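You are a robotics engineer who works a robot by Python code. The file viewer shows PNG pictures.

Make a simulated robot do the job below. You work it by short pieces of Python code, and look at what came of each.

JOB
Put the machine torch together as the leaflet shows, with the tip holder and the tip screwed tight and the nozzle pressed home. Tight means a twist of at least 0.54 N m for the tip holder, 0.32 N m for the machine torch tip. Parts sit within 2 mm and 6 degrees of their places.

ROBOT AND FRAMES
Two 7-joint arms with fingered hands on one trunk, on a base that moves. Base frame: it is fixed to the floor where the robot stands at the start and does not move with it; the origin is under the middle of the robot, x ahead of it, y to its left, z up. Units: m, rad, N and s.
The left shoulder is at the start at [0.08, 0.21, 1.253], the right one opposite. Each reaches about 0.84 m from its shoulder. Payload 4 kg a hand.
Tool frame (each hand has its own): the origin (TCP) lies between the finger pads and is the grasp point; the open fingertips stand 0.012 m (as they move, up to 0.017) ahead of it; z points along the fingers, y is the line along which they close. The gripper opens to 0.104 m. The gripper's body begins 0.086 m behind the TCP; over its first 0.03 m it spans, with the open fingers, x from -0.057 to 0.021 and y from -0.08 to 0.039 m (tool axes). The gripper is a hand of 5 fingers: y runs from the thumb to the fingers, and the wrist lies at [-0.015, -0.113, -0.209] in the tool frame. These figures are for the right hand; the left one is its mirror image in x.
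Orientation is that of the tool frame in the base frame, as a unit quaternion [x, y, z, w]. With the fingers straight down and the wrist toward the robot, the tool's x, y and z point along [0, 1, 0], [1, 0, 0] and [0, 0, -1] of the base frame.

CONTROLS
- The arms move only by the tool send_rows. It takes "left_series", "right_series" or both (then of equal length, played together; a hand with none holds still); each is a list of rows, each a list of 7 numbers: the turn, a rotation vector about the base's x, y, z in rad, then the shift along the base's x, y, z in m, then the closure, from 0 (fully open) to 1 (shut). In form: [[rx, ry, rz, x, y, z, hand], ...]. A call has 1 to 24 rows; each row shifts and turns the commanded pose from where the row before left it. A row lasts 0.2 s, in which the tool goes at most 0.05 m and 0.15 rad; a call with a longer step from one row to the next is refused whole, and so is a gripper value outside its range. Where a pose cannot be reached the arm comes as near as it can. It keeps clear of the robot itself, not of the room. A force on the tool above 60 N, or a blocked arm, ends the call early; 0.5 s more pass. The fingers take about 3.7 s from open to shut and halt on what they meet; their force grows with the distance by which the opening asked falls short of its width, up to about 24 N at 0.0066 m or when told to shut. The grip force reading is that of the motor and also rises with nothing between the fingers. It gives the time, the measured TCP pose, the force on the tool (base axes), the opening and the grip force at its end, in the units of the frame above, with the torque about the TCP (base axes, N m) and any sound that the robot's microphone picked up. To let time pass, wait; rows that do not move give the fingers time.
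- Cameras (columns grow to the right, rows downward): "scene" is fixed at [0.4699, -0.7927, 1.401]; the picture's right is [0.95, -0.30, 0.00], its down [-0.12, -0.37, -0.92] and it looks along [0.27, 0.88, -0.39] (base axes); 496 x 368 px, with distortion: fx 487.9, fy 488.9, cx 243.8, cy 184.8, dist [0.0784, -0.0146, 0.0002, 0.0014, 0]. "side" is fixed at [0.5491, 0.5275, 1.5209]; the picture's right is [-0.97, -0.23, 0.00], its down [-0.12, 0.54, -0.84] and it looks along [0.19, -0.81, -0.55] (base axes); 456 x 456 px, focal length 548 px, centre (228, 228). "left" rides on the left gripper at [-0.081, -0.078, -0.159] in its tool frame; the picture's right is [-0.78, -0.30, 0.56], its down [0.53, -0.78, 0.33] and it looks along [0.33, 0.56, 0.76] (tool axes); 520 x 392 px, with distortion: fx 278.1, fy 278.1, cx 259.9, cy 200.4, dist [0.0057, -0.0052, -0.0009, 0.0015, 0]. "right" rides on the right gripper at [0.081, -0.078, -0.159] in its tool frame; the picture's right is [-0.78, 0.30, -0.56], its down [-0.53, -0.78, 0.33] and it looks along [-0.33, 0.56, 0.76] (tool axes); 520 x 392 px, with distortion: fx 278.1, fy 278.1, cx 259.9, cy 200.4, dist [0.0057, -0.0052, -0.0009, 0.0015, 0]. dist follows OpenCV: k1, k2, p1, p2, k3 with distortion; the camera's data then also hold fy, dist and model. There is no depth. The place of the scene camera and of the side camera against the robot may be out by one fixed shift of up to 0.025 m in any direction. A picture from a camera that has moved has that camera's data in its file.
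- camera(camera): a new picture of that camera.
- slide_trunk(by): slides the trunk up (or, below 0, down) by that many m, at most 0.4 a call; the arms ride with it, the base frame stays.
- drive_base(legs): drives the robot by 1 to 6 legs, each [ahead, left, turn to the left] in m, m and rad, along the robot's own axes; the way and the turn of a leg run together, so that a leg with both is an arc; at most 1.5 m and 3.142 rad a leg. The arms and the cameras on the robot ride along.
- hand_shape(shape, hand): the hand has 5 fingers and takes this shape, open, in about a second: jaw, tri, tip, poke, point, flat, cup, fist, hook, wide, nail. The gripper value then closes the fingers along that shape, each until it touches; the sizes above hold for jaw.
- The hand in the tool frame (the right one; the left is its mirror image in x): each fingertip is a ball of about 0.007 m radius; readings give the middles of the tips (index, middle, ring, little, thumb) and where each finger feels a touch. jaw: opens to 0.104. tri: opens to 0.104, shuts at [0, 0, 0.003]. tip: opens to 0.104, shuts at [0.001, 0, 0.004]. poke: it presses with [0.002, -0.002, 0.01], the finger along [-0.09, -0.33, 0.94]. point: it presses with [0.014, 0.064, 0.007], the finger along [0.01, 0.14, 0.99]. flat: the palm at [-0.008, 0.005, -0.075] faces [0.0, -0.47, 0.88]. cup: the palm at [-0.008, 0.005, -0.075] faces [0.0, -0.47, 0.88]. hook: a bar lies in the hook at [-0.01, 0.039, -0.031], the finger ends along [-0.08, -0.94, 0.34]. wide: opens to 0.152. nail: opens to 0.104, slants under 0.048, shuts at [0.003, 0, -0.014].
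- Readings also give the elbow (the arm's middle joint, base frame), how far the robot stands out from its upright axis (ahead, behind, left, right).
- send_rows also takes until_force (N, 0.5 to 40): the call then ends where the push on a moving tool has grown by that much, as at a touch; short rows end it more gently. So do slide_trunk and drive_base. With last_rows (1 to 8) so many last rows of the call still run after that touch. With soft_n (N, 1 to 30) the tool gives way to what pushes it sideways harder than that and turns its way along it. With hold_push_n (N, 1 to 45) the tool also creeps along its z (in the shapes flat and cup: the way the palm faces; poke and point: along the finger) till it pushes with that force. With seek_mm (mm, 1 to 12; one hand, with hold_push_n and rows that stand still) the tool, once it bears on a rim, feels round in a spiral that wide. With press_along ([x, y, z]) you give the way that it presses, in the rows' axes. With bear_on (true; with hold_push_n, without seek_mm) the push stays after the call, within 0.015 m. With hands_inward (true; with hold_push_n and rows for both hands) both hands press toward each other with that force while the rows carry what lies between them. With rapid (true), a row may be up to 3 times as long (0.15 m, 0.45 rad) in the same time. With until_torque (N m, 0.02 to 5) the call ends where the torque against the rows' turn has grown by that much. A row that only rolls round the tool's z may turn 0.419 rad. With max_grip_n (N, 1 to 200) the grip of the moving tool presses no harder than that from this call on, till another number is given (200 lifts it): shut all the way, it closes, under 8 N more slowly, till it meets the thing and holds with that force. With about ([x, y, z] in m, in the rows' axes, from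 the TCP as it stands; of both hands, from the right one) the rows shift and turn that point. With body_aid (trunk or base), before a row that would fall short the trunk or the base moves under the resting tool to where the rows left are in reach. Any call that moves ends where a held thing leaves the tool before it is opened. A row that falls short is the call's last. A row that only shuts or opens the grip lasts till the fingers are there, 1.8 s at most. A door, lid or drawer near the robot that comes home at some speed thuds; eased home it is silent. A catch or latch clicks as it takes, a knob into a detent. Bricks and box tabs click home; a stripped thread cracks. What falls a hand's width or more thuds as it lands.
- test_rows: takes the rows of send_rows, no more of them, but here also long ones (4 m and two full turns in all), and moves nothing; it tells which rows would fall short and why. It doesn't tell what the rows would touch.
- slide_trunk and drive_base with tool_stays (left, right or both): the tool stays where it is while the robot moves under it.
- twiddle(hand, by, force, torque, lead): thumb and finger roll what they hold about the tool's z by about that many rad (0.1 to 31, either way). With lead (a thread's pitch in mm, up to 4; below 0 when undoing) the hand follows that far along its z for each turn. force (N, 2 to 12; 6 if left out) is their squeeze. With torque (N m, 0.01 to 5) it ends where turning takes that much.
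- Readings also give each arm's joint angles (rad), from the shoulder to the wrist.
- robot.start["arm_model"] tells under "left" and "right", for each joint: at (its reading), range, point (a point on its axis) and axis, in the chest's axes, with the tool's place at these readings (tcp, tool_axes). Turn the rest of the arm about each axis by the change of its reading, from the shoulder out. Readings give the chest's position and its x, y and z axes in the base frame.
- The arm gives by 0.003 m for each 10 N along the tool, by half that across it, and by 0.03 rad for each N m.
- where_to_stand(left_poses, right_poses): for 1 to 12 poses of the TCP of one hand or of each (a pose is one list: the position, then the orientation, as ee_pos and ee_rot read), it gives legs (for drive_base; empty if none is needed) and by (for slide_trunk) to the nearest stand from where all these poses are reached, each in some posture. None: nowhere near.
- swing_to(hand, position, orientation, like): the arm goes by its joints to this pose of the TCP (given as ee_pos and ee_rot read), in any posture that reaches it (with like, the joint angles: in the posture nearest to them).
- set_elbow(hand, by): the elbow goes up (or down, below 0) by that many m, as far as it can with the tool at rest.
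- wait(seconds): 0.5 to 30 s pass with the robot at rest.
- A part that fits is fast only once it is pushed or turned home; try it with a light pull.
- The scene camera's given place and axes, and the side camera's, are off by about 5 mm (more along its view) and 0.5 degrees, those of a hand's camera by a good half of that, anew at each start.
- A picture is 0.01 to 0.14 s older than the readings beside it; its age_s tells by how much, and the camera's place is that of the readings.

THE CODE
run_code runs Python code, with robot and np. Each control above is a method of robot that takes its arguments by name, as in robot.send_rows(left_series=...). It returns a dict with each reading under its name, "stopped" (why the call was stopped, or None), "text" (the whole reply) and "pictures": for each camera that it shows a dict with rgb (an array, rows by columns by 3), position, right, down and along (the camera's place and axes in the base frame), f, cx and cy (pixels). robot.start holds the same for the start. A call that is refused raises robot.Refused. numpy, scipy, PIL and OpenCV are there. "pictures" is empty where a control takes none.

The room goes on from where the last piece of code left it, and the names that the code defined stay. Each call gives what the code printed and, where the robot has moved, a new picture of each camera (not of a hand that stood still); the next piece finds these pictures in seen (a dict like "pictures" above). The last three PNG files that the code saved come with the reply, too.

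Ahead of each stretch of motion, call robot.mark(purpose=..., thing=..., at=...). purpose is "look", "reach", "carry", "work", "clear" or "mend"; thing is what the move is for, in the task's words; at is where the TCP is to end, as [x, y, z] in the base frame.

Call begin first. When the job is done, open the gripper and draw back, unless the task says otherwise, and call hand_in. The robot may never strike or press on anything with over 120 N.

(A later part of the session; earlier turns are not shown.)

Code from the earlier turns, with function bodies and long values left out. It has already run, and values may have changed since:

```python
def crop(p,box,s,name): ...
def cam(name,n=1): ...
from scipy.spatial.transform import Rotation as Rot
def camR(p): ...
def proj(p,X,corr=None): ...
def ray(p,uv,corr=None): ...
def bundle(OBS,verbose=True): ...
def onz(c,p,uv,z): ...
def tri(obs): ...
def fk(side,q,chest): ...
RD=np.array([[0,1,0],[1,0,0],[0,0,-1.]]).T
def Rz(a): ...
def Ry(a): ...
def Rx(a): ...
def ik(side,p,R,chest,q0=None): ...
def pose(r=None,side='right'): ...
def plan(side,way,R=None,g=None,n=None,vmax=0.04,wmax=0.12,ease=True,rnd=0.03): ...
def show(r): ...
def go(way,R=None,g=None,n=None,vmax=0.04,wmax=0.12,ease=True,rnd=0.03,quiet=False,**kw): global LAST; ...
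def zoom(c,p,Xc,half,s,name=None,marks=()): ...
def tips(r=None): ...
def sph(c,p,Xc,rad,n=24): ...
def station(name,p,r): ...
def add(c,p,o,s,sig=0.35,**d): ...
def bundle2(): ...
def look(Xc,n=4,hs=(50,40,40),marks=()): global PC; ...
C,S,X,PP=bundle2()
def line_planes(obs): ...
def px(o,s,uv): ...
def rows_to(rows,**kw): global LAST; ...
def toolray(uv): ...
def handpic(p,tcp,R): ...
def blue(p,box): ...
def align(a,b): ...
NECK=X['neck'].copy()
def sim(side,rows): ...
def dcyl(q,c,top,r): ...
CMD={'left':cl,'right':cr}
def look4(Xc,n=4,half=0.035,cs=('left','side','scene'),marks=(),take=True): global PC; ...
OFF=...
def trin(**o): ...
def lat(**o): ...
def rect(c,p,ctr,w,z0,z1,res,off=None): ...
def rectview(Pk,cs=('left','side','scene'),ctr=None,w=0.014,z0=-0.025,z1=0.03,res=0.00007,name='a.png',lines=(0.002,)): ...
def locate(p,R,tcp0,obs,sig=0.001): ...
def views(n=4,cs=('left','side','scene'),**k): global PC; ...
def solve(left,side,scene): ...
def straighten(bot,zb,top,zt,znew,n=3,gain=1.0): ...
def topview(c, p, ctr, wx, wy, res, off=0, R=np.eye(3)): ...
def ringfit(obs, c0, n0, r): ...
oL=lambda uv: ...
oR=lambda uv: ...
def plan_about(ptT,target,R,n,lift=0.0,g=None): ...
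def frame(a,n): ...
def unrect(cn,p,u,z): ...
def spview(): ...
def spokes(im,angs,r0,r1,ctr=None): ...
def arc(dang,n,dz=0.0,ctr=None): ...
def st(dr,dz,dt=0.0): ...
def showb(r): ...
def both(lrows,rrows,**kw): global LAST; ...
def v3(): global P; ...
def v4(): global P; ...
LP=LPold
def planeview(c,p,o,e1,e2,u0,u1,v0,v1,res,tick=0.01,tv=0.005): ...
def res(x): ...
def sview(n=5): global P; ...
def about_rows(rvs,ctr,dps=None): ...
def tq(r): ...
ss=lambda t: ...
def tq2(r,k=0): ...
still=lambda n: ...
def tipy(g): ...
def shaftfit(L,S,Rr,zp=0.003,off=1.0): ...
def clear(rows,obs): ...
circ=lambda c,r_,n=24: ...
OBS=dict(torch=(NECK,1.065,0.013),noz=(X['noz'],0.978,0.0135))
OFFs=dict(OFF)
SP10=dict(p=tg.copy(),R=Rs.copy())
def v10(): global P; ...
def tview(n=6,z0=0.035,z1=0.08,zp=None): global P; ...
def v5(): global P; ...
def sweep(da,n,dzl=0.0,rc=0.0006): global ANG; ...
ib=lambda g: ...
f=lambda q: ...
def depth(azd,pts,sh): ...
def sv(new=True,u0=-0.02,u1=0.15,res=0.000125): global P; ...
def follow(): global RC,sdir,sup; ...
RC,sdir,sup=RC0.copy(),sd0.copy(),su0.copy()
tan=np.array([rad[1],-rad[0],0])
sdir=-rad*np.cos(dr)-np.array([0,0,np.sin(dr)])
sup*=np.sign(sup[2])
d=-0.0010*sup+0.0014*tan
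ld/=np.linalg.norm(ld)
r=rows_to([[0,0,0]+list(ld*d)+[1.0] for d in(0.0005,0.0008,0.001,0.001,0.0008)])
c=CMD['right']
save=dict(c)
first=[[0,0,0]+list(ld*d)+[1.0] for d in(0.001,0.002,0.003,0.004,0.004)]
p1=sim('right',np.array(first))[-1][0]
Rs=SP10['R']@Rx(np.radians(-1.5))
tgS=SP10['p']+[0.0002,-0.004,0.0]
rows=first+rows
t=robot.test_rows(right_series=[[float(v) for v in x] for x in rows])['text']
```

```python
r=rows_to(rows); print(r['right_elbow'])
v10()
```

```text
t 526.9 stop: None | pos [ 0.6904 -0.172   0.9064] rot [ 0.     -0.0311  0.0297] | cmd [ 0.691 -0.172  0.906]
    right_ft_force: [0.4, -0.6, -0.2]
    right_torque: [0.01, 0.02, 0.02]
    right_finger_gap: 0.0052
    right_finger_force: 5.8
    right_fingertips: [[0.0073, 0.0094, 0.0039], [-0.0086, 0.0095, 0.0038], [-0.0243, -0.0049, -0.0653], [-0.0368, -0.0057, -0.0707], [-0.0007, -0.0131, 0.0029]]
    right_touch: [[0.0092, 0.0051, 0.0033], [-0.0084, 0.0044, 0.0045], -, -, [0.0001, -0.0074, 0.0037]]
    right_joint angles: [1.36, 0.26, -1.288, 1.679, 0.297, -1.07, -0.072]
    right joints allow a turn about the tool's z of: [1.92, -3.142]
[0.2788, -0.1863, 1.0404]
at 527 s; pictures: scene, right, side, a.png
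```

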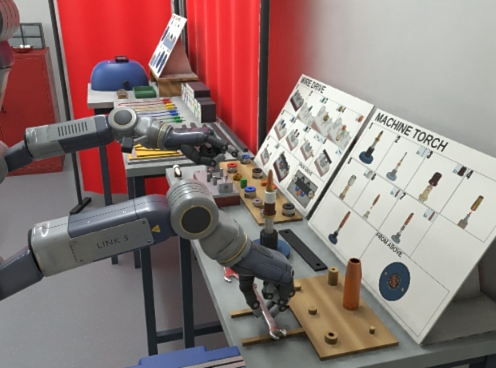

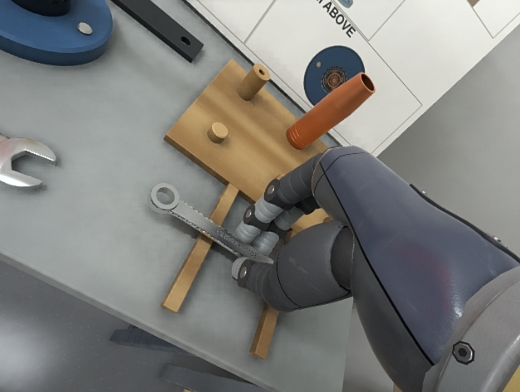

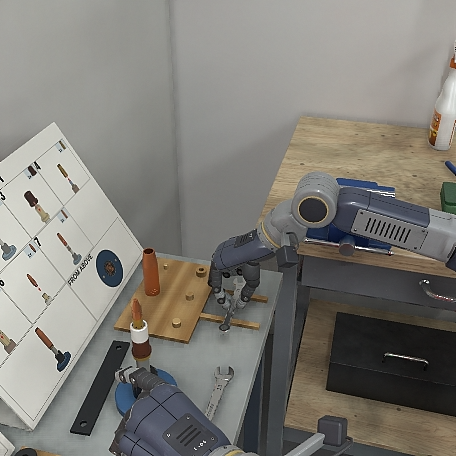

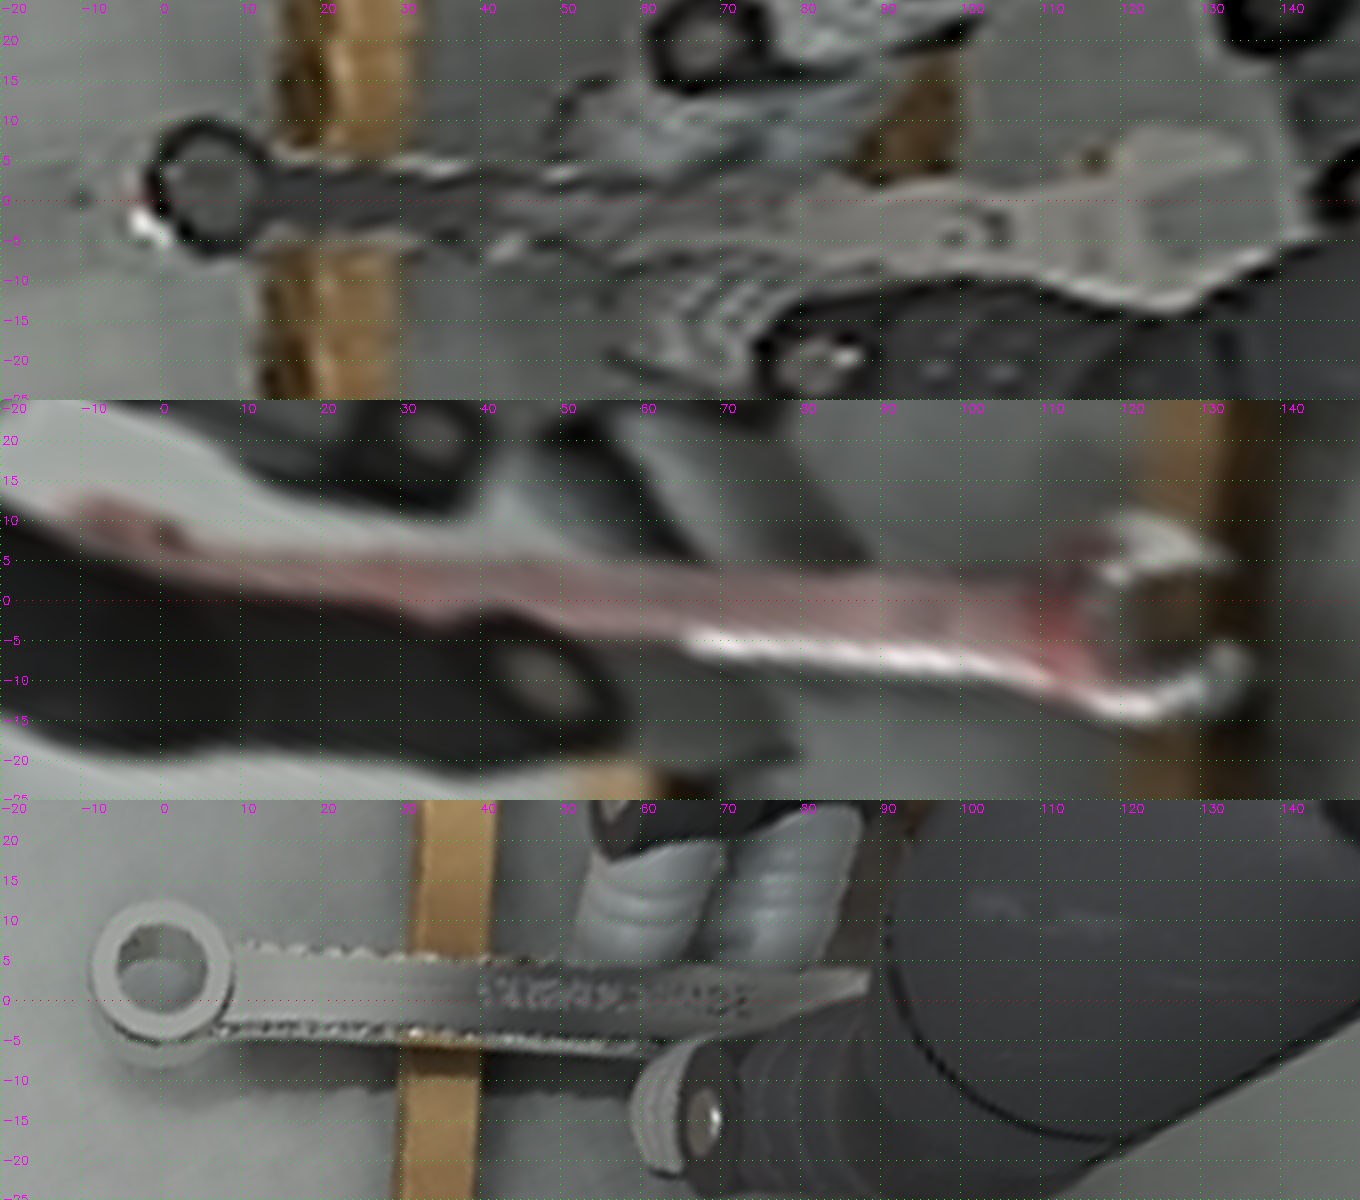

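```python
r=rows_to([[0,0,0.006,0,0,-d,1.0] for d in(0.003,0.003,0.0025,0.002,0.0012)],until_force=2.5)
robot.mark(purpose='clear',thing='10 mm spanner',at=[0.691,-0.172,0.915])
r=rows_to([[0]*6+[0.76]]+[[0,0,0,0,0,d,g] for d,g in((0.004,0.73),(0.008,0.70),(0.008,0.66))])
P={k:cam(k,6) for k in('right','side','scene','left')}
P['right']=handpic(P['right'],CMD['right']['p'],CMD['right']['R'])
for a in('position','right','down','along'): P['left'][a]=LP[a]
crop(P['scene'],(210,240,410,368),6,'b.png')
OFF.clear(); rectview(P,cs=('right','side','scene'),ctr=X['noz'],z0=-0.105,z1=0.015,res=0.00013,w=0.025,lines=(0.0135,)); OFF.update(OFFs)
```

```text
t 528.3 stop: None | pos [ 0.6904 -0.1727  0.8936] rot [ 0.     -0.0255  0.0552] | cmd [ 0.691  -0.172   0.8943]
    right_ft_force: [-0.1, -0.2, -0.9]
    right_torque: [-0.01, 0.0, -0.01]
    right_finger_gap: 0.0051
    right_finger_force: 6.1
    right_fingertips: [[0.0093, 0.0102, 0.0041], [-0.0082, 0.0101, 0.0048], [-0.0254, -0.0039, -0.0648], [-0.0368, -0.0057, -0.0707], [-0.0007, -0.0131, 0.0029]]
    right_touch: [[0.0087, 0.0044, 0.0041], [-0.0087, 0.0043, 0.0043], -, -, [-0.0001, -0.0073, 0.0036]]
    right_joint angles: [1.372, 0.253, -1.295, 1.642, 0.321, -1.038, -0.122]
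    right joints allow a turn about the tool's z of: [2.094, -3.142]
t 530.4 stop: None | pos [ 0.691  -0.1721  0.9136] rot [ 0.0014 -0.0297  0.0552] | cmd [ 0.691  -0.172   0.9143]
    right_ft_force: [0.6, -0.1, 0.2]
    right_torque: [0.01, -0.01, 0.01]
    right_finger_gap: 0.0332
    right_finger_force: 0.0
    right_fingertips: [[0.0091, 0.0245, 0.0045], [-0.0079, 0.0249, 0.004], [-0.0255, -0.0068, -0.0567], [-0.0363, -0.0078, -0.062], [-0.0002, -0.0261, 0.003]]
    right_joint angles: [1.34, 0.284, -1.272, 1.693, 0.332, -1.098, -0.086]
    right joints allow a turn about the tool's z of: [1.92, -3.142]
right right = [-0.3464 -0.9381]
side right = [-0.9254 -0.379 ]
scene right = [ 0.8545 -0.5194]
panel width 386 mm/px 0.12999999999999998
at 530 s; pictures: scene, right, side, b.png, a.png
```

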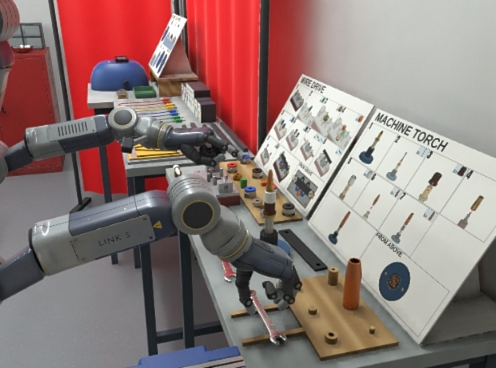

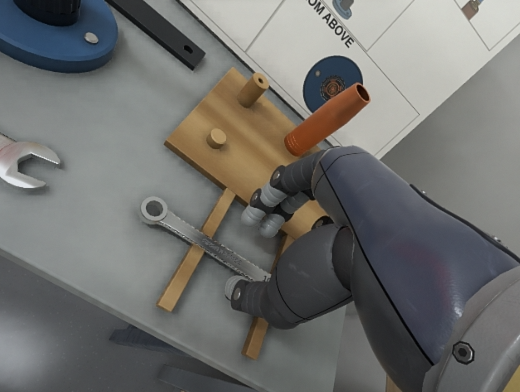

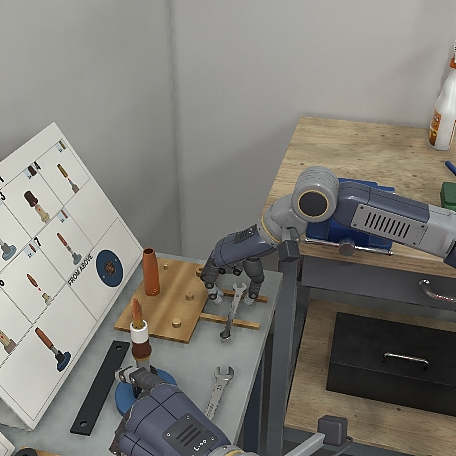

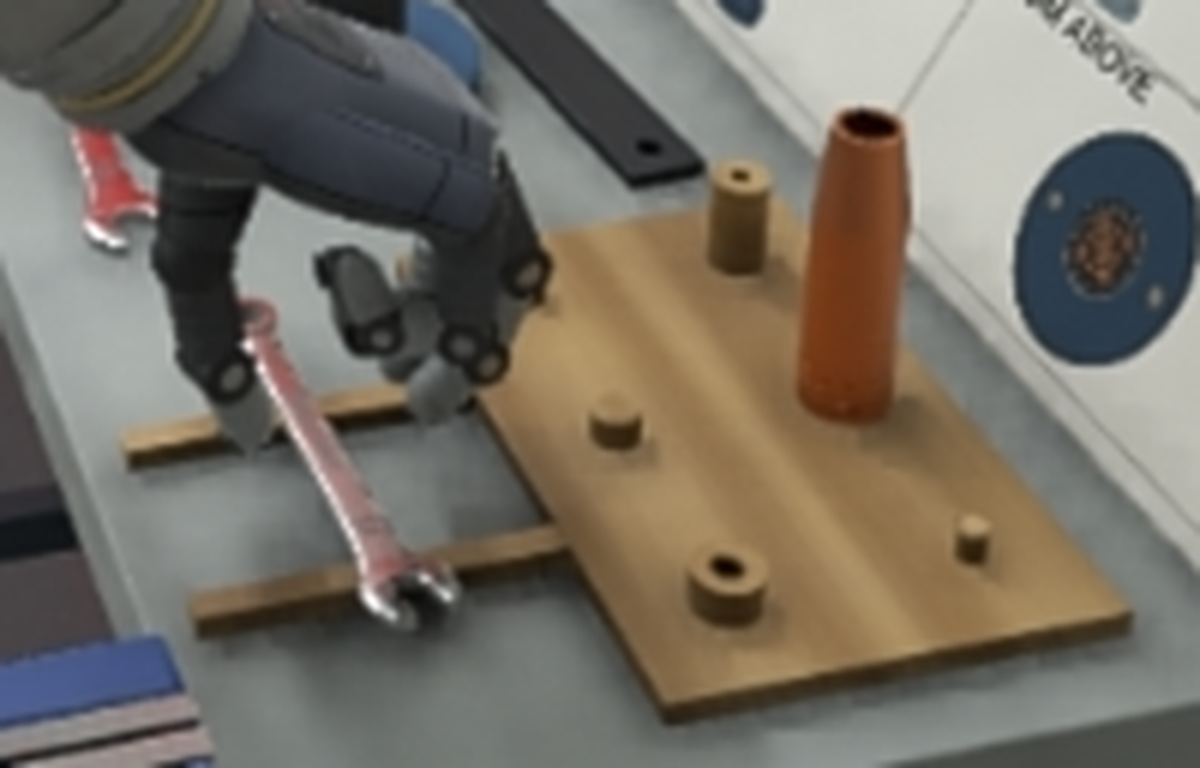

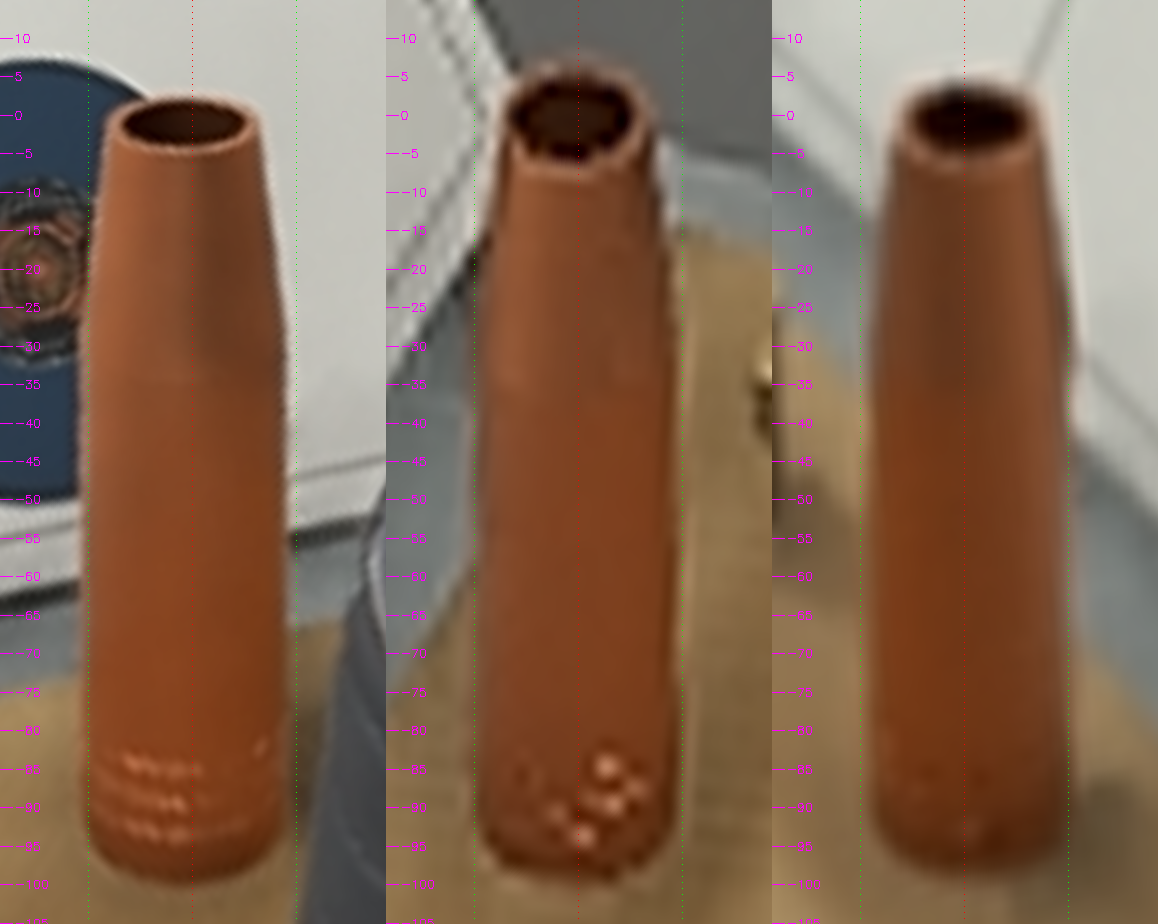

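```python
PREF=views(n=10,z0=-0.05,z1=0.07,res=0.00012,w=0.022,lines=(0.0105,0.0133))
print(r['text'][-1500:])
print(robot.start['arm_model']['right'])
for tilt in (0,-10,-20):
  for yaw in (0,-0.4,0.4):
    Rn=Rz(yaw)@Ry(np.radians(tilt))@RD
    c=CMD['right']; a=np.array([0.8402,-0.1834,0.946]); b=np.array([0.7718,0.0328,1.135]); e=np.array([0.7718,0.0328,1.03])
    rows=[list(Rot.from_matrix(Rn@c['R'].T).as_rotvec())+list(a+[0,0,0.06]-c['p'])+[0.6],[0,0,0,0,0,-0.06,0.6],[0,0,0,0,0,0.05,0.6],[0,0,0]+list(b-a-[0,0,0.05])+[0.6],[0,0,0]+list(e-b)+[0.6]]
    print(tilt,yaw,robot.test_rows(right_series=[[float(v) for v in x] for x in rows])['text'].split('right fingertips')[0][:400])
```

```text
left right = [-0.5323 -0.8466]
side right = [-0.9119 -0.4104]
scene right = [ 0.9392 -0.3434]
panel width 368 mm/px 0.12000000000000001
t: 530.4
left_ee_pos: [0.7112, 0.1793, 1.015]
left_ee_rot: [0.809, 0.479, 0.175, 0.293]
left_ft_force: [0.0, 0.2, -0.3]
left_torque: [-0.01, 0.02, 0.01]
left_finger_gap: 0.0002
left_finger_force: 0.0
left_shape: point
left_fingertips: [[-0.0131, 0.0622, 0.0001], [0.0087, -0.0066, -0.0585], [0.0253, -0.0101, -0.0632], [0.0371, -0.0103, -0.0672], [-0.0176, 0.0306, -0.0279]]
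left_joint angles: [-0.269, -0.11, 0.202, 1.836, 0.867, -0.574, -0.864]
left_elbow: [0.2288, 0.3193, 1.0365]
right_ee_pos: [0.691, -0.1721, 0.9136]
right_ee_rot: [0.687, 0.726, 0.011, 0.01]
right_ft_force: [0.6, -0.1, 0.2]
right_torque: [0.01, -0.01, 0.01]
right_finger_gap: 0.0332
right_finger_force: 0.0
right_shape: tri
right_fingertips: [[0.0091, 0.0245, 0.0045], [-0.0079, 0.0249, 0.004], [-0.0255, -0.0068, -0.0567], [-0.0363, -0.0078, -0.062], [-0.0002, -0.0261, 0.003]]
right_joint angles: [1.34, 0.284, -1.272, 1.693, 0.332, -1.098, -0.086]
right_elbow: [0.2796, -0.1913, 1.0433]
right joints allow a turn about the tool's z of: [1.92, -3.142]
trunk travel left (down, up): [-0.708, 0.132]
robot x, y, heading: [0.1998, 0.1027, -0.0]
stands out: [0.557, 0.27, 0.289, 0.347]
chest position: [0.2038, 0.0989, 1.3326]
chest axes: [[1.0, 0.001, -0.0016], [-0.001, 1.0, 0.0004], [0.0016, -0.0004, 1.0]]
{'at': [1.01857, 1.4029, -0.56252, 1.77343, 1.15314, -2.01446, 0.36844], 'range': [[-1.8675, 1.8675], [-1.15192, 2.16421], [-2.56563, 2.56563], [0.03491, 2.56563], [-2.86234, 2.86234], [-2.00713, 2.00713], [-3.00197, 3.00197]], 'point': [[0.0762, -0.2085, 0.0705], [0.0764, -0.2086, 0.0005], [0.123, -0.2842, -0.0143], [0.2212, -0.4637, -0.0656], [0.2484, -0.4166, 0.016], [0.3322, -0.3501, 0.1897], [0.3746, -0.3502, 0.134]], 'axis': [[0.0028, -0.0011, -1.0], [-0.8514, -0.5246, -0.0018], [0.5176, -0.8396, -0.1647], [-0.675, -0.519, 0.5244], [0.4108, 0.326, 0.8514], [0.2864, -0.9328, 0.219], [0.6054, -0.001, -0.7959]], 'slides': [False, False, False, False, False, False, False], 'tcp': [0.4466, -0.3353, -0.019], 'tool_axes': [[0.0003, 1.0, -0.001], [1.0, -0.0003, 0.0045], [0.0045, -0.001, -1.0]]}
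0 0 every row is in reach

0 -0.4 every row is in reach

0 0.4 every row is in reach

-10 0 every row is in reach

-10 -0.4 every row is in reach

-10 0.4 every row is in reach

-20 0 every row is in reach

-20 -0.4 every row is in reach

-20 0.4 every row is in reach
at 530 s; pictures: scene, side, a.png
```

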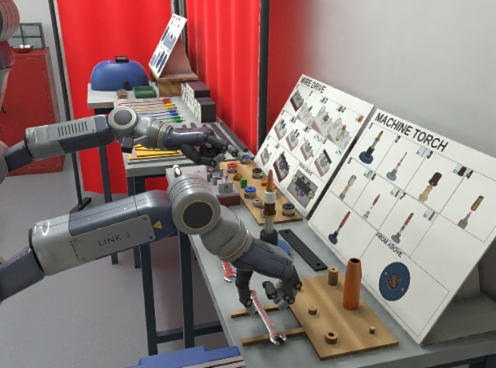

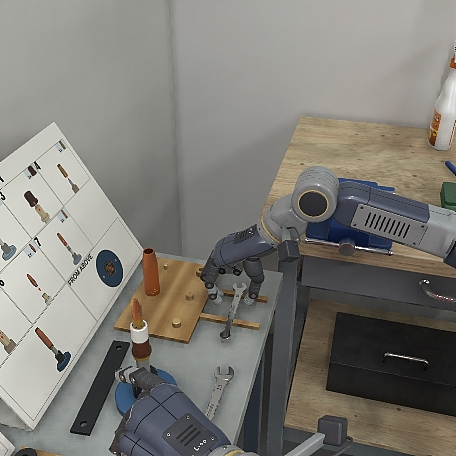

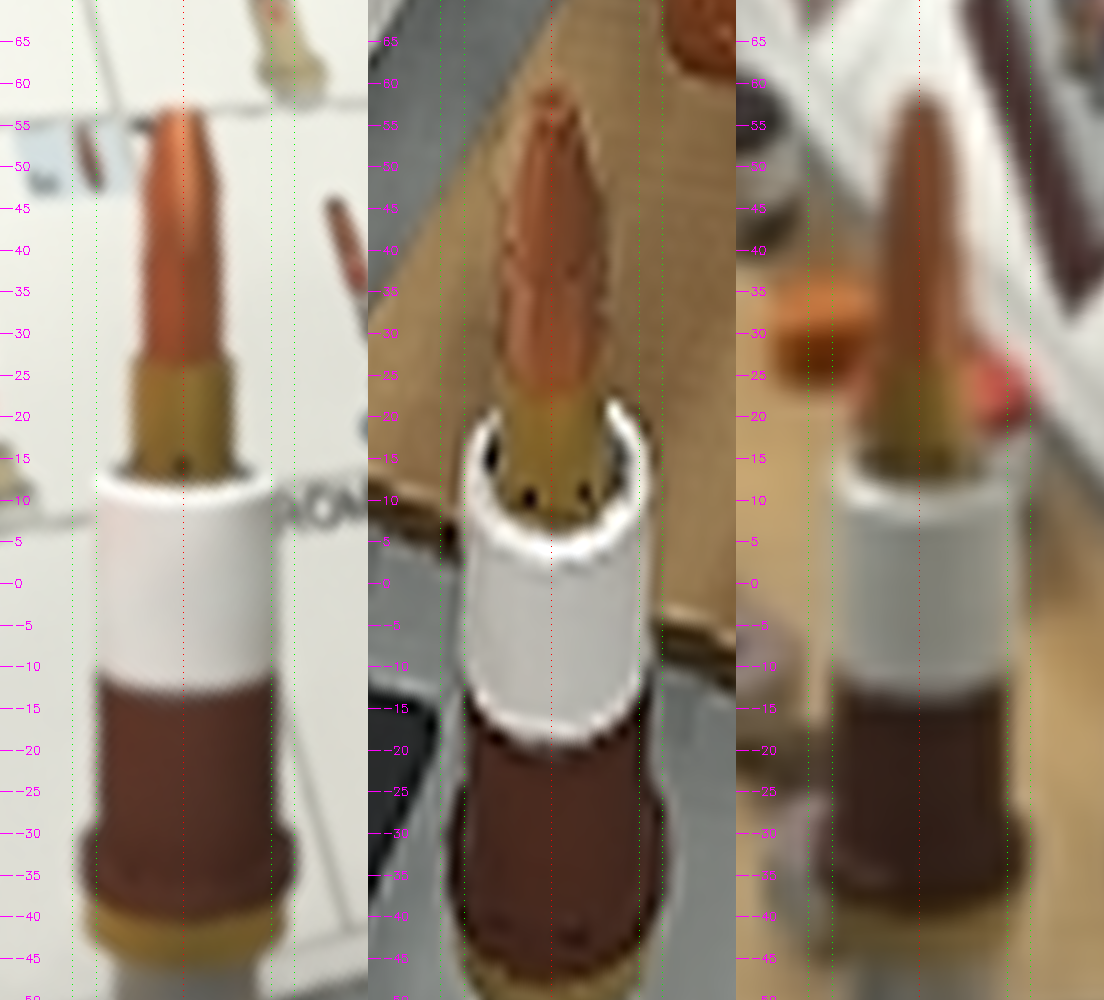

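```python
Rn=Rz(-0.05)@RD
NZ=np.array(X['noz'])+[0.0004,0.001,0]
tg=np.array([NZ[0],NZ[1],0.947])+Rn@[0,0.001,0]; p0=CMD['right']['p']
rows,cc=plan('right',[[0.71,-0.174,0.96],[0.78,-0.18,1.018],tg+[0,0,0.068],tg],Rn,0.56,n=18,rnd=0.035)
rows=[x[:6]+[float(np.interp(i+1,[0,5,14,18],[0.66,0.52,0.52,0.58]))] for i,x in enumerate(rows)]
for (p,R),x in zip(sim('right',np.array(rows)),rows):
    g=x[6]; ds=[dcyl(p+R@np.array(q),NZ,0.978,0.0133)-0.008 for q in([0.009,tipy(g),0.004],[-0.009,tipy(g),0.004],[0,-tipy(g),0.003],[-0.028,0.02,-0.028])]
    q=p+R@[0,tipy(g)+0.025,-0.02]
    print(np.round(p,3),np.round(1000*np.array(ds)),round(1000*(0.9025+0.56*(q[2]-0.881)-q[0])))
t=robot.test_rows(right_series=rows)['text']; print(t[:60]); assert t.startswith('every')
```

```text
[ 0.692 -0.172  0.916] [104. 102. 153. 108.] 193
[ 0.694 -0.172  0.922] [100.  98. 152. 105.] 192
[ 0.698 -0.173  0.932] [ 95.  92. 150. 102.] 192
[ 0.704 -0.173  0.944] [ 88.  85. 146.  96.] 192
[ 0.712 -0.174  0.957] [ 78.  75. 139.  89.] 189
[ 0.724 -0.175  0.971] [ 66.  63. 127.  80.] 184
[ 0.739 -0.176  0.984] [ 51.  49. 112.  71.] 177
[ 0.754 -0.178  0.997] [38. 36. 97. 66.] 168
[ 0.772 -0.179  1.008] [29. 28. 83. 64.] 157
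[ 0.792 -0.18   1.015] [26. 26. 67. 62.] 141
[ 0.813 -0.181  1.016] [27. 27. 50. 60.] 121
[ 0.831 -0.182  1.01 ] [22. 22. 32. 54.] 99
[ 0.84  -0.182  0.995] [15. 15. 15. 42.] 81
[ 0.842 -0.182  0.979] [12. 12.  9. 28.] 71
[ 0.842 -0.182  0.966] [12. 12.  8. 19.] 64
[ 0.842 -0.182  0.956] [11. 11.  8. 14.] 59
[ 0.842 -0.182  0.949] [10. 10.  7. 14.] 56
[ 0.842 -0.182  0.947] [ 9.  9.  6. 14.] 56
every row is in reach
right fingertips at the last pose, as
at 530 s; pictures: scene, side
```

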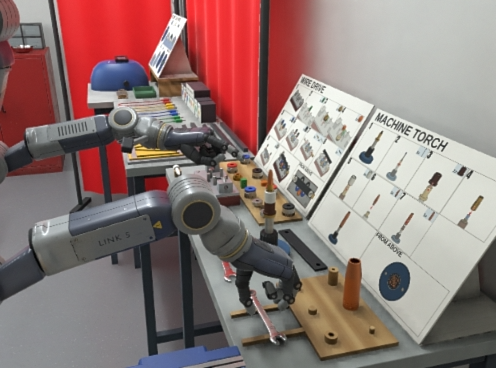

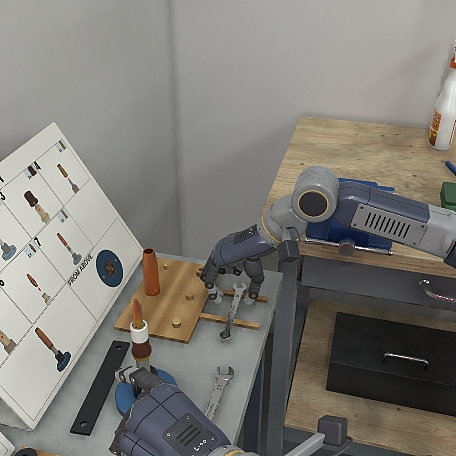

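```python
robot.mark(purpose='reach',thing='nozzle',at=[float(v) for v in tg])
r=rows_to(rows); print(r['right_elbow'])
def nv(ctr,z0=-0.105,z1=0.015):
    global P
    P={k:cam(k,6) for k in('right','side','scene','left')}
    P['right']=handpic(P['right'],CMD['right']['p'],CMD['right']['R'])
    for a in('position','right','down','along'): P['left'][a]=LP[a]
    OFF.clear(); rectview(P,cs=('right','side','scene','left'),ctr=ctr,z0=z0,z1=z1,res=0.00017,w=0.035,lines=(0.0133,)); OFF.update(OFFs)
nv(NZ)
```

```text
t 534.3 stop: None | pos [ 0.8409 -0.1832  0.947 ] rot [-0.0057  0.0057 -0.0495] | cmd [ 0.8416 -0.1825  0.947 ]
    right_ft_force: [-0.4, 0.3, 0.0]
    right_torque: [0.03, -0.01, -0.01]
    right_finger_gap: 0.0432
    right_finger_force: 0.2
    right_fingertips: [[0.01, 0.0284, 0.0039], [-0.009, 0.0282, 0.0041], [-0.0248, -0.0079, -0.0557], [-0.0359, -0.0083, -0.0617], [-0.0003, -0.029, 0.003]]
    right_joint angles: [0.684, 0.819, -0.995, 1.134, 0.492, -1.019, 0.272]
    right joints allow a turn about the tool's z of: [1.745, -1.222]
[0.4361, -0.2586, 1.1227]
right right = [-0.7583 -0.6519]
side right = [-0.925  -0.3799]
scene right = [ 0.8547 -0.5192]
left right = [-0.7634 -0.6459]
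panel width 413 mm/px 0.17
at 534 s; pictures: scene, right, side, a.png
```

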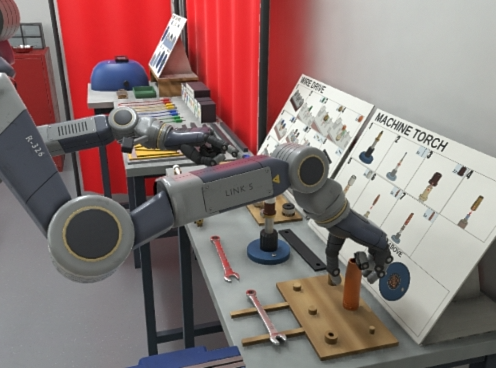

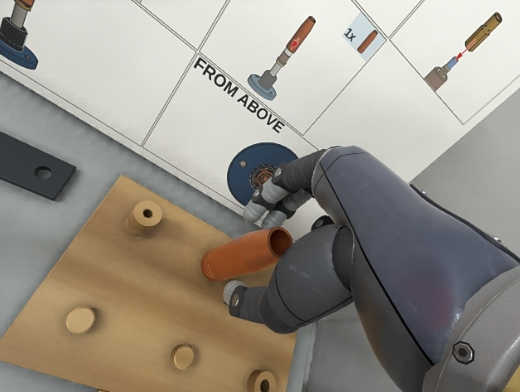

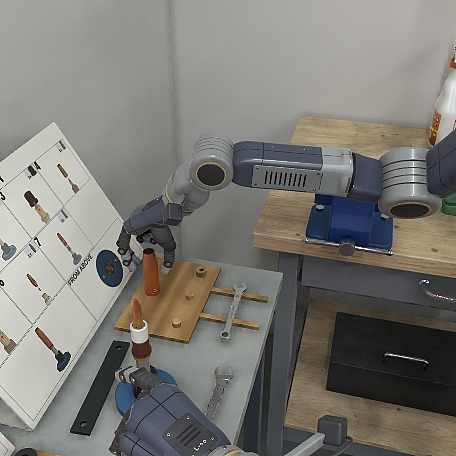

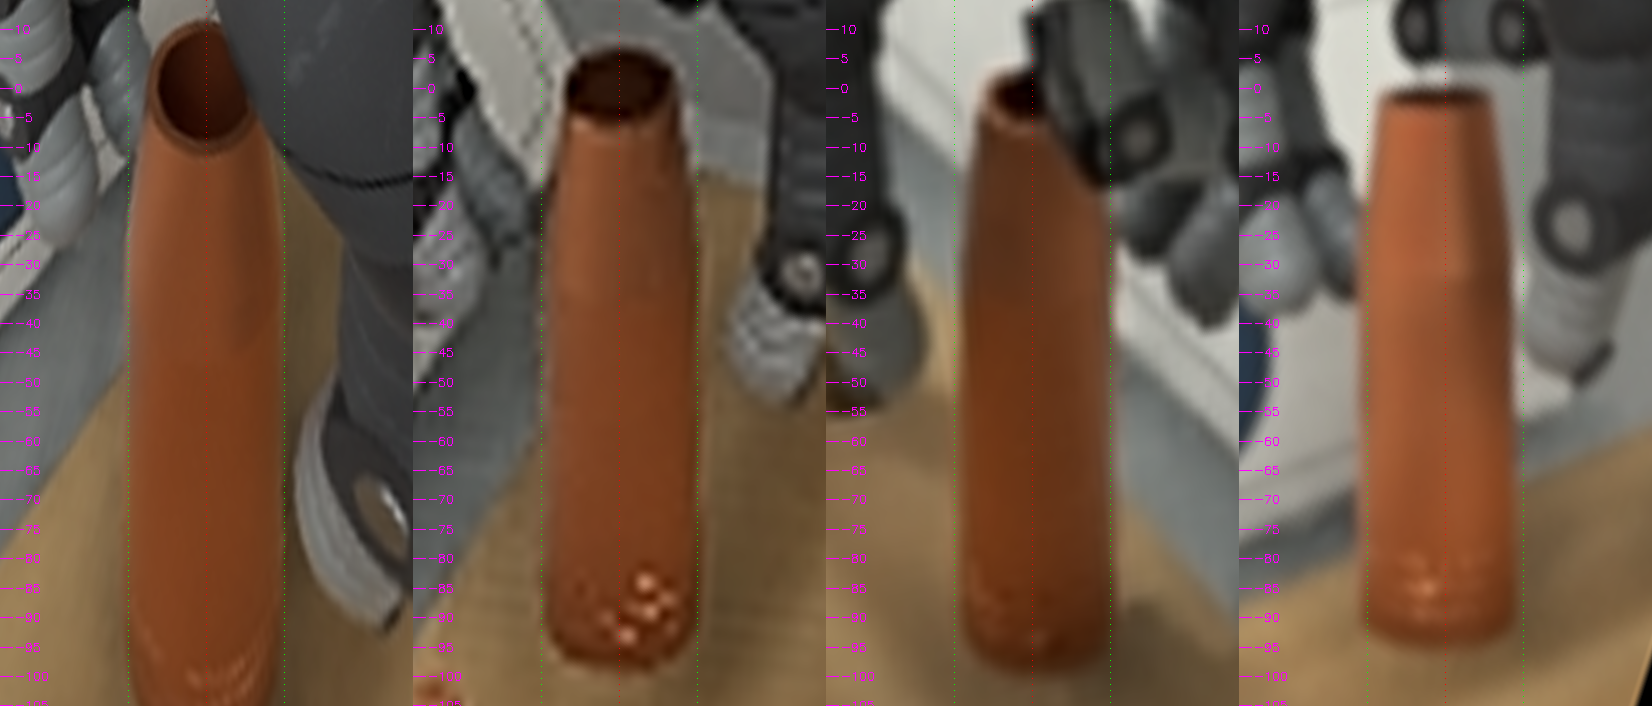

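```python
r=rows_to([[0]*6+[1.0]]*3,max_grip_n=9)
tc=r.get('right_touch')
if tc and sum(t is not None for t in tc)==3:
    robot.mark(purpose='carry',thing='nozzle',at=[float(NECK[0]),float(NECK[1]),1.036])
    r=rows_to([st(0,d) for d in(0.001,0.002,0.003,0.004,0.005,0.005,0.005)])
    nv(NZ+[0,0,0.025],z0=-0.125)
else: nv(NZ)
```

```text
t 536.5 stop: None | pos [ 0.8409 -0.1832  0.947 ] rot [-0.0028  0.0028 -0.0495] | cmd [ 0.8416 -0.1825  0.947 ]
    right_ft_force: [-0.8, -0.1, 0.1]
    right_mean force: [-0.06, 0.13, -0.09]
    right_torque: [0.03, 0.0, 0.01]
    right_finger_gap: 0.0204
    right_finger_force: 6.7
    right_fingertips: [[0.0086, 0.0144, 0.0041], [-0.0085, 0.0175, 0.0036], [-0.0247, -0.0066, -0.063], [-0.0368, -0.0072, -0.0689], [0.0004, -0.019, 0.0029]]
    right_touch: [[0.0066, 0.0106, 0.0032], [-0.0062, 0.0124, 0.0036], -, -, [-0.0002, -0.0134, 0.0028]]
    right_joint angles: [0.684, 0.817, -0.995, 1.136, 0.492, -1.019, 0.274]
    right joints allow a turn about the tool's z of: [1.745, -1.222]
t 538.4 stop: None | pos [ 0.8421 -0.1828  0.9718] rot [-0.0028  0.0028 -0.0495] | cmd [ 0.8416 -0.1825  0.972 ]
    right_ft_force: [-0.3, -0.1, -1.7]
    right_torque: [-0.01, 0.01, 0.03]
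    right_finger_gap: 0.0194
    right_finger_force: 8.8
    right_fingertips: [[0.0087, 0.015, 0.0042], [-0.0084, 0.0165, 0.0033], [-0.0251, -0.0056, -0.0662], [-0.0375, -0.0056, -0.0706], [-0.0004, -0.0186, 0.0024]]
    right_touch: [[0.0064, 0.0115, 0.0027], [-0.0062, 0.0123, 0.0031], -, -, [0.0005, -0.0129, 0.0029]]
    right_joint angles: [0.688, 0.845, -0.976, 1.187, 0.504, -1.087, 0.279]
    right joints allow a turn about the tool's z of: [1.745, -1.396]
right right = [-0.7583 -0.6519]
side right = [-0.925  -0.3799]
scene right = [ 0.8547 -0.5192]
left right = [-0.7634 -0.6459]
panel width 413 mm/px 0.17
at 538 s; pictures: scene, right, side, a.png
```

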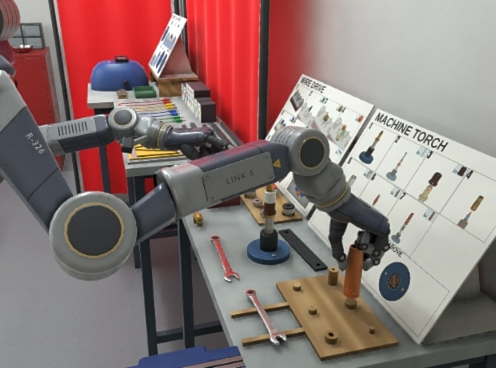

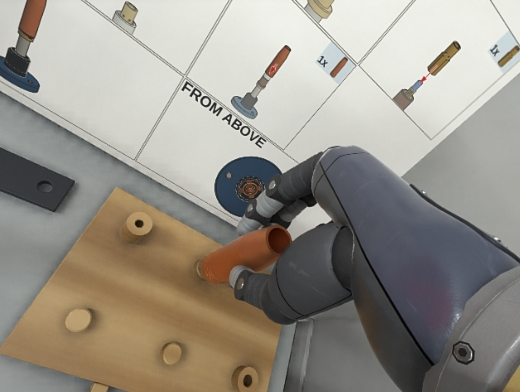

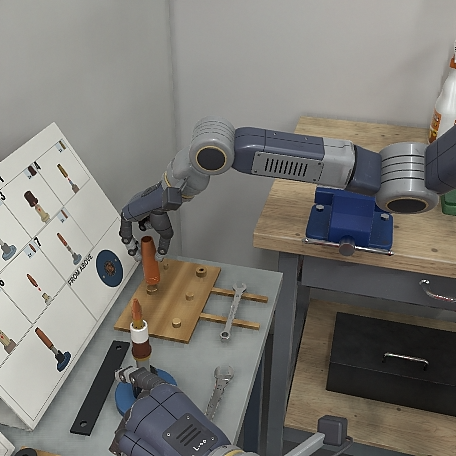

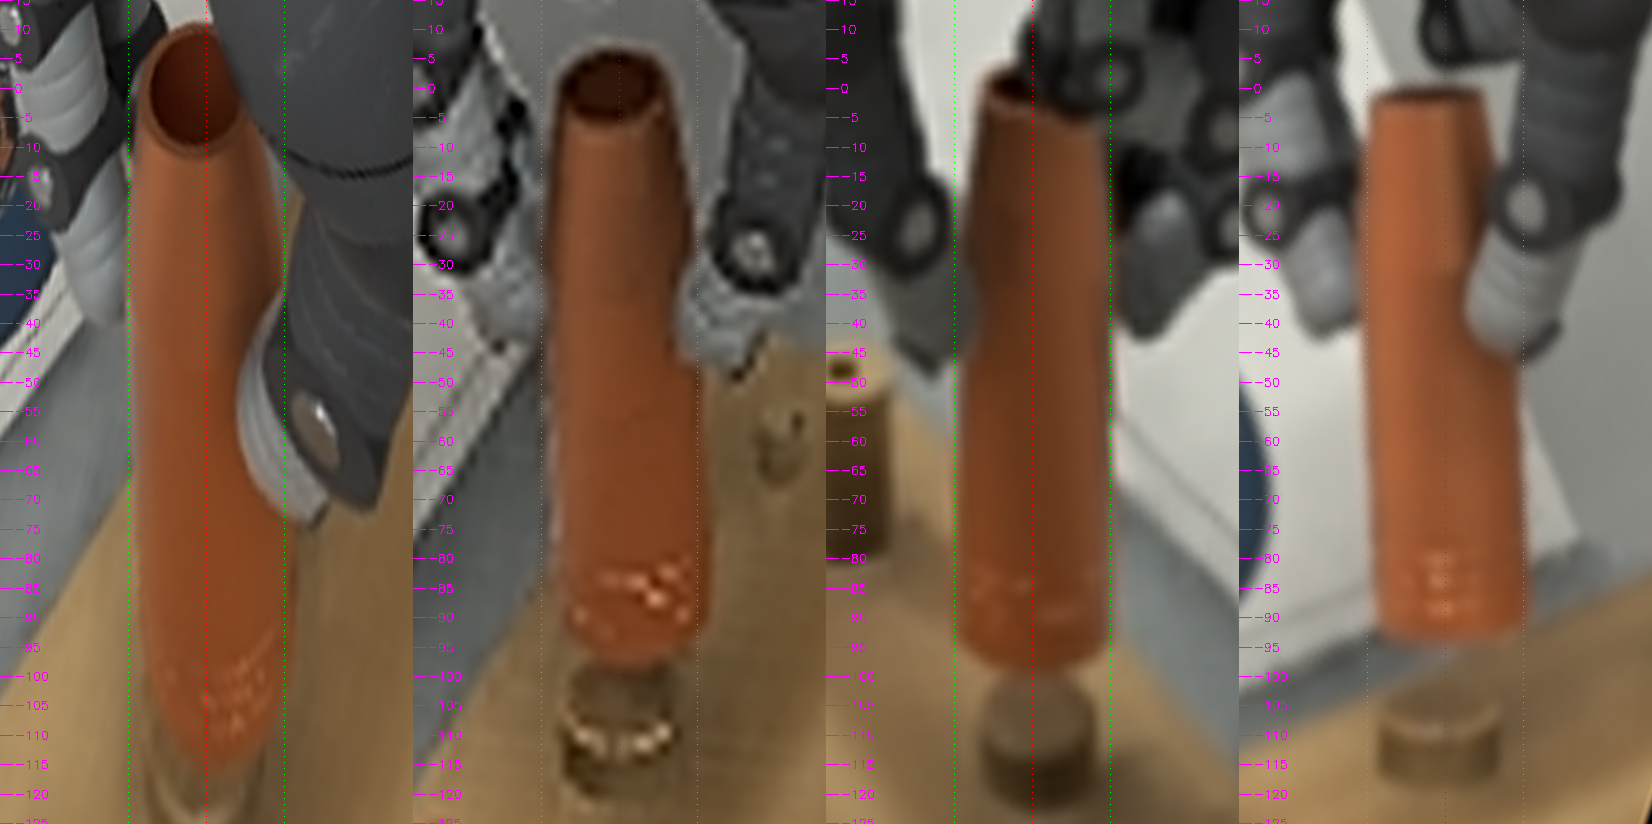

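```python
c=CMD['right']; bot=np.array([NZ[0]-0.0020,NZ[1]-0.001,0.9125]); top=np.array([NZ[0]+0.0014,NZ[1]+0.0008,1.003])
ax=(top-bot)/np.linalg.norm(top-bot); Dn=Rot.from_rotvec(np.cross(ax,[0,0,1])).as_matrix()
NB=c['R'].T@(bot-c['p']); Rt=Dn@c['R']; tg=NECK+[0,0,0.067]-Rt@NB; p0=c['p']; print(NB,tg)
rows,cc=plan('right',[p0+[-0.003,0.005,0.09],[0.80,-0.06,1.15],tg+[0,0,0.022],tg],Rt,1.0,n=17,rnd=0.045)
for p,R in sim('right',np.array(rows)):
    b=p+R@NB; print(np.round(b,3),round(1000*dcyl(b,NECK,1.0645,0.025)))
t=robot.test_rows(right_series=rows+[[0,0,0,0,0,-0.1,1.0]])['text']; print(t[:60]); assert t.startswith('every')
assert min(dcyl(p+R@NB,NECK,1.0645,0.025) for p,R in sim('right',np.array(rows)))>0.009
r=rows_to(rows); print(r['right_elbow'])
P=views(n=8,z0=0.04,z1=0.165,res=0.00012,w=0.024,lines=(0.0105,0.0133))
```

```text
[-0.0011 -0.0029  0.0595] [0.7725 0.0325 1.1338]
[ 0.839 -0.183  0.916] 201
[ 0.838 -0.183  0.926] 200
[ 0.838 -0.182  0.941] 199
[ 0.837 -0.18   0.961] 198
[ 0.836 -0.176  0.984] 193
[ 0.832 -0.164  1.007] 181
[ 0.826 -0.145  1.027] 160
[ 0.818 -0.121  1.045] 136
[ 0.811 -0.098  1.062] 111
[ 0.803 -0.073  1.078] 87
[ 0.795 -0.048  1.088] 63
[ 0.788 -0.023  1.093] 43
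[0.781 0.    1.094] 31
[0.776 0.019 1.093] 29
[0.772 0.032 1.087] 23
[0.772 0.033 1.078] 13
[0.772 0.033 1.074] 10
every row is in reach
right fingertips at the last pose, as 
t 542.2 stop: None | pos [0.771  0.0324 1.1341] rot [ 0.0198 -0.034  -0.0524] | cmd [0.7725 0.0325 1.1338]
    right_ft_force: [0.0, -0.1, -1.0]
    right_torque: [0.01, -0.02, 0.0]
    right_finger_gap: 0.0194
    right_finger_force: 8.7
    right_fingertips: [[0.0087, 0.015, 0.0042], [-0.0084, 0.0165, 0.0033], [-0.0251, -0.0056, -0.0662], [-0.0375, -0.0056, -0.0706], [-0.0004, -0.0186, 0.0024]]
    right_touch: [[0.0055, 0.0113, 0.0042], [-0.0063, 0.0121, 0.0026], -, -, [0.0002, -0.0127, 0.0028]]
    right_joint angles: [0.298, 1.075, -0.983, 1.599, 0.438, -1.674, 0.869]
    right joints allow a turn about the tool's z of: [2.094, -2.618]
[0.5263, -0.2045, 1.1804]
left right = [-0.5323 -0.8466]
side right = [-0.9119 -0.4104]
scene right = [ 0.9392 -0.3434]
panel width 401 mm/px 0.12000000000000001
at 542 s; pictures: scene, right, side, a.png
```

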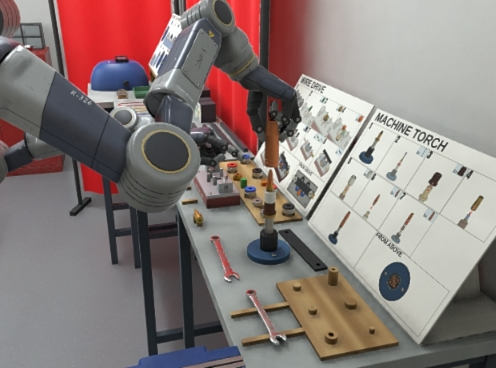

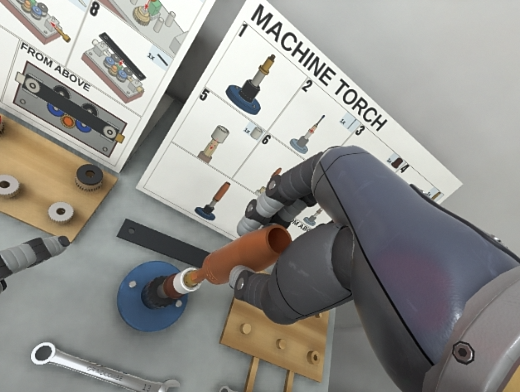

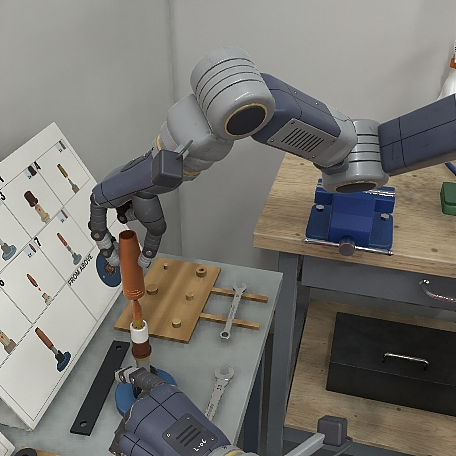

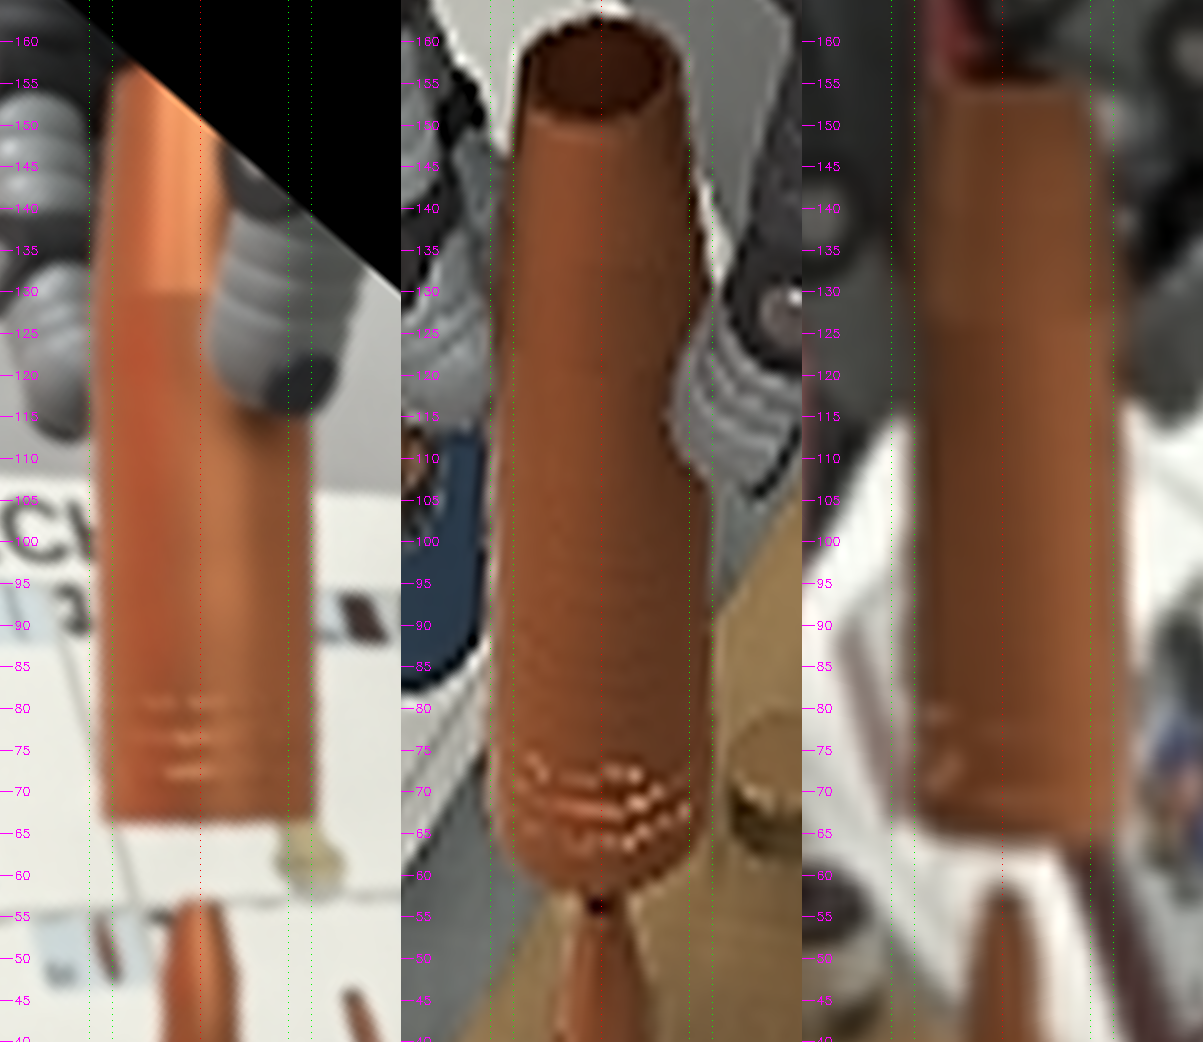

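```python
eb=solve(1.15-0.4,0.1-0.4,2.5-0.5); et=solve(-0.6-0.4,-0.25-0.4,1.6-0.5); print(eb,et)
def trim(eb,zb,et,zt,dz,n):
    ax=np.r_[et-eb,zt-zb]; ax/=np.linalg.norm(ax); rv=np.cross(ax,[0,0,1]); c=CMD['right']; print('tilt',np.degrees(rv))
    t=np.linspace(0,1,n+1); u=np.diff(ss(t)); w=np.diff(ss(t/0.6))
    return about_rows([rv*k for k in w],c['p']+c['R']@NB,[[-eb[0]*k,-eb[1]*k,dz*m] for k,m in zip(w,u)])
r=rows_to(trim(eb,0.068,et,0.157,-0.047,10))
P=views(n=8,z0=-0.015,z1=0.115,res=0.00012,w=0.024,lines=(0.0105,0.0133))
```

```text
[ 0.0014 -0.0018] [0.001  0.0004]
tilt [ 1.4207  0.2019 -0.    ]
t 544.6 stop: None | pos [0.7711 0.033  1.0859] rot [ 0.0439 -0.0382 -0.0523] | cmd [0.7714 0.0328 1.0868]
    right_ft_force: [0.1, 0.7, -1.1]
    right_torque: [-0.04, -0.04, 0.02]
    right_finger_gap: 0.0194
    right_finger_force: 9.0
    right_fingertips: [[0.0087, 0.015, 0.0042], [-0.0093, 0.0158, 0.003], [-0.0251, -0.0056, -0.0662], [-0.0375, -0.0056, -0.0706], [-0.0004, -0.0186, 0.0024]]
    right_touch: [[0.0059, 0.0113, 0.0039], [-0.0066, 0.0121, 0.0037], -, -, [-0.0004, -0.0136, 0.0029]]
    right_joint angles: [0.34, 0.949, -1.037, 1.604, 0.36, -1.56, 0.873]
    right joints allow a turn about the tool's z of: [0.873, -2.618]
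left right = [-0.5323 -0.8466]
side right = [-0.9119 -0.4104]
scene right = [ 0.9392 -0.3434]
panel width 401 mm/px 0.12000000000000001
at 545 s; pictures: scene, right, side, a.png
```

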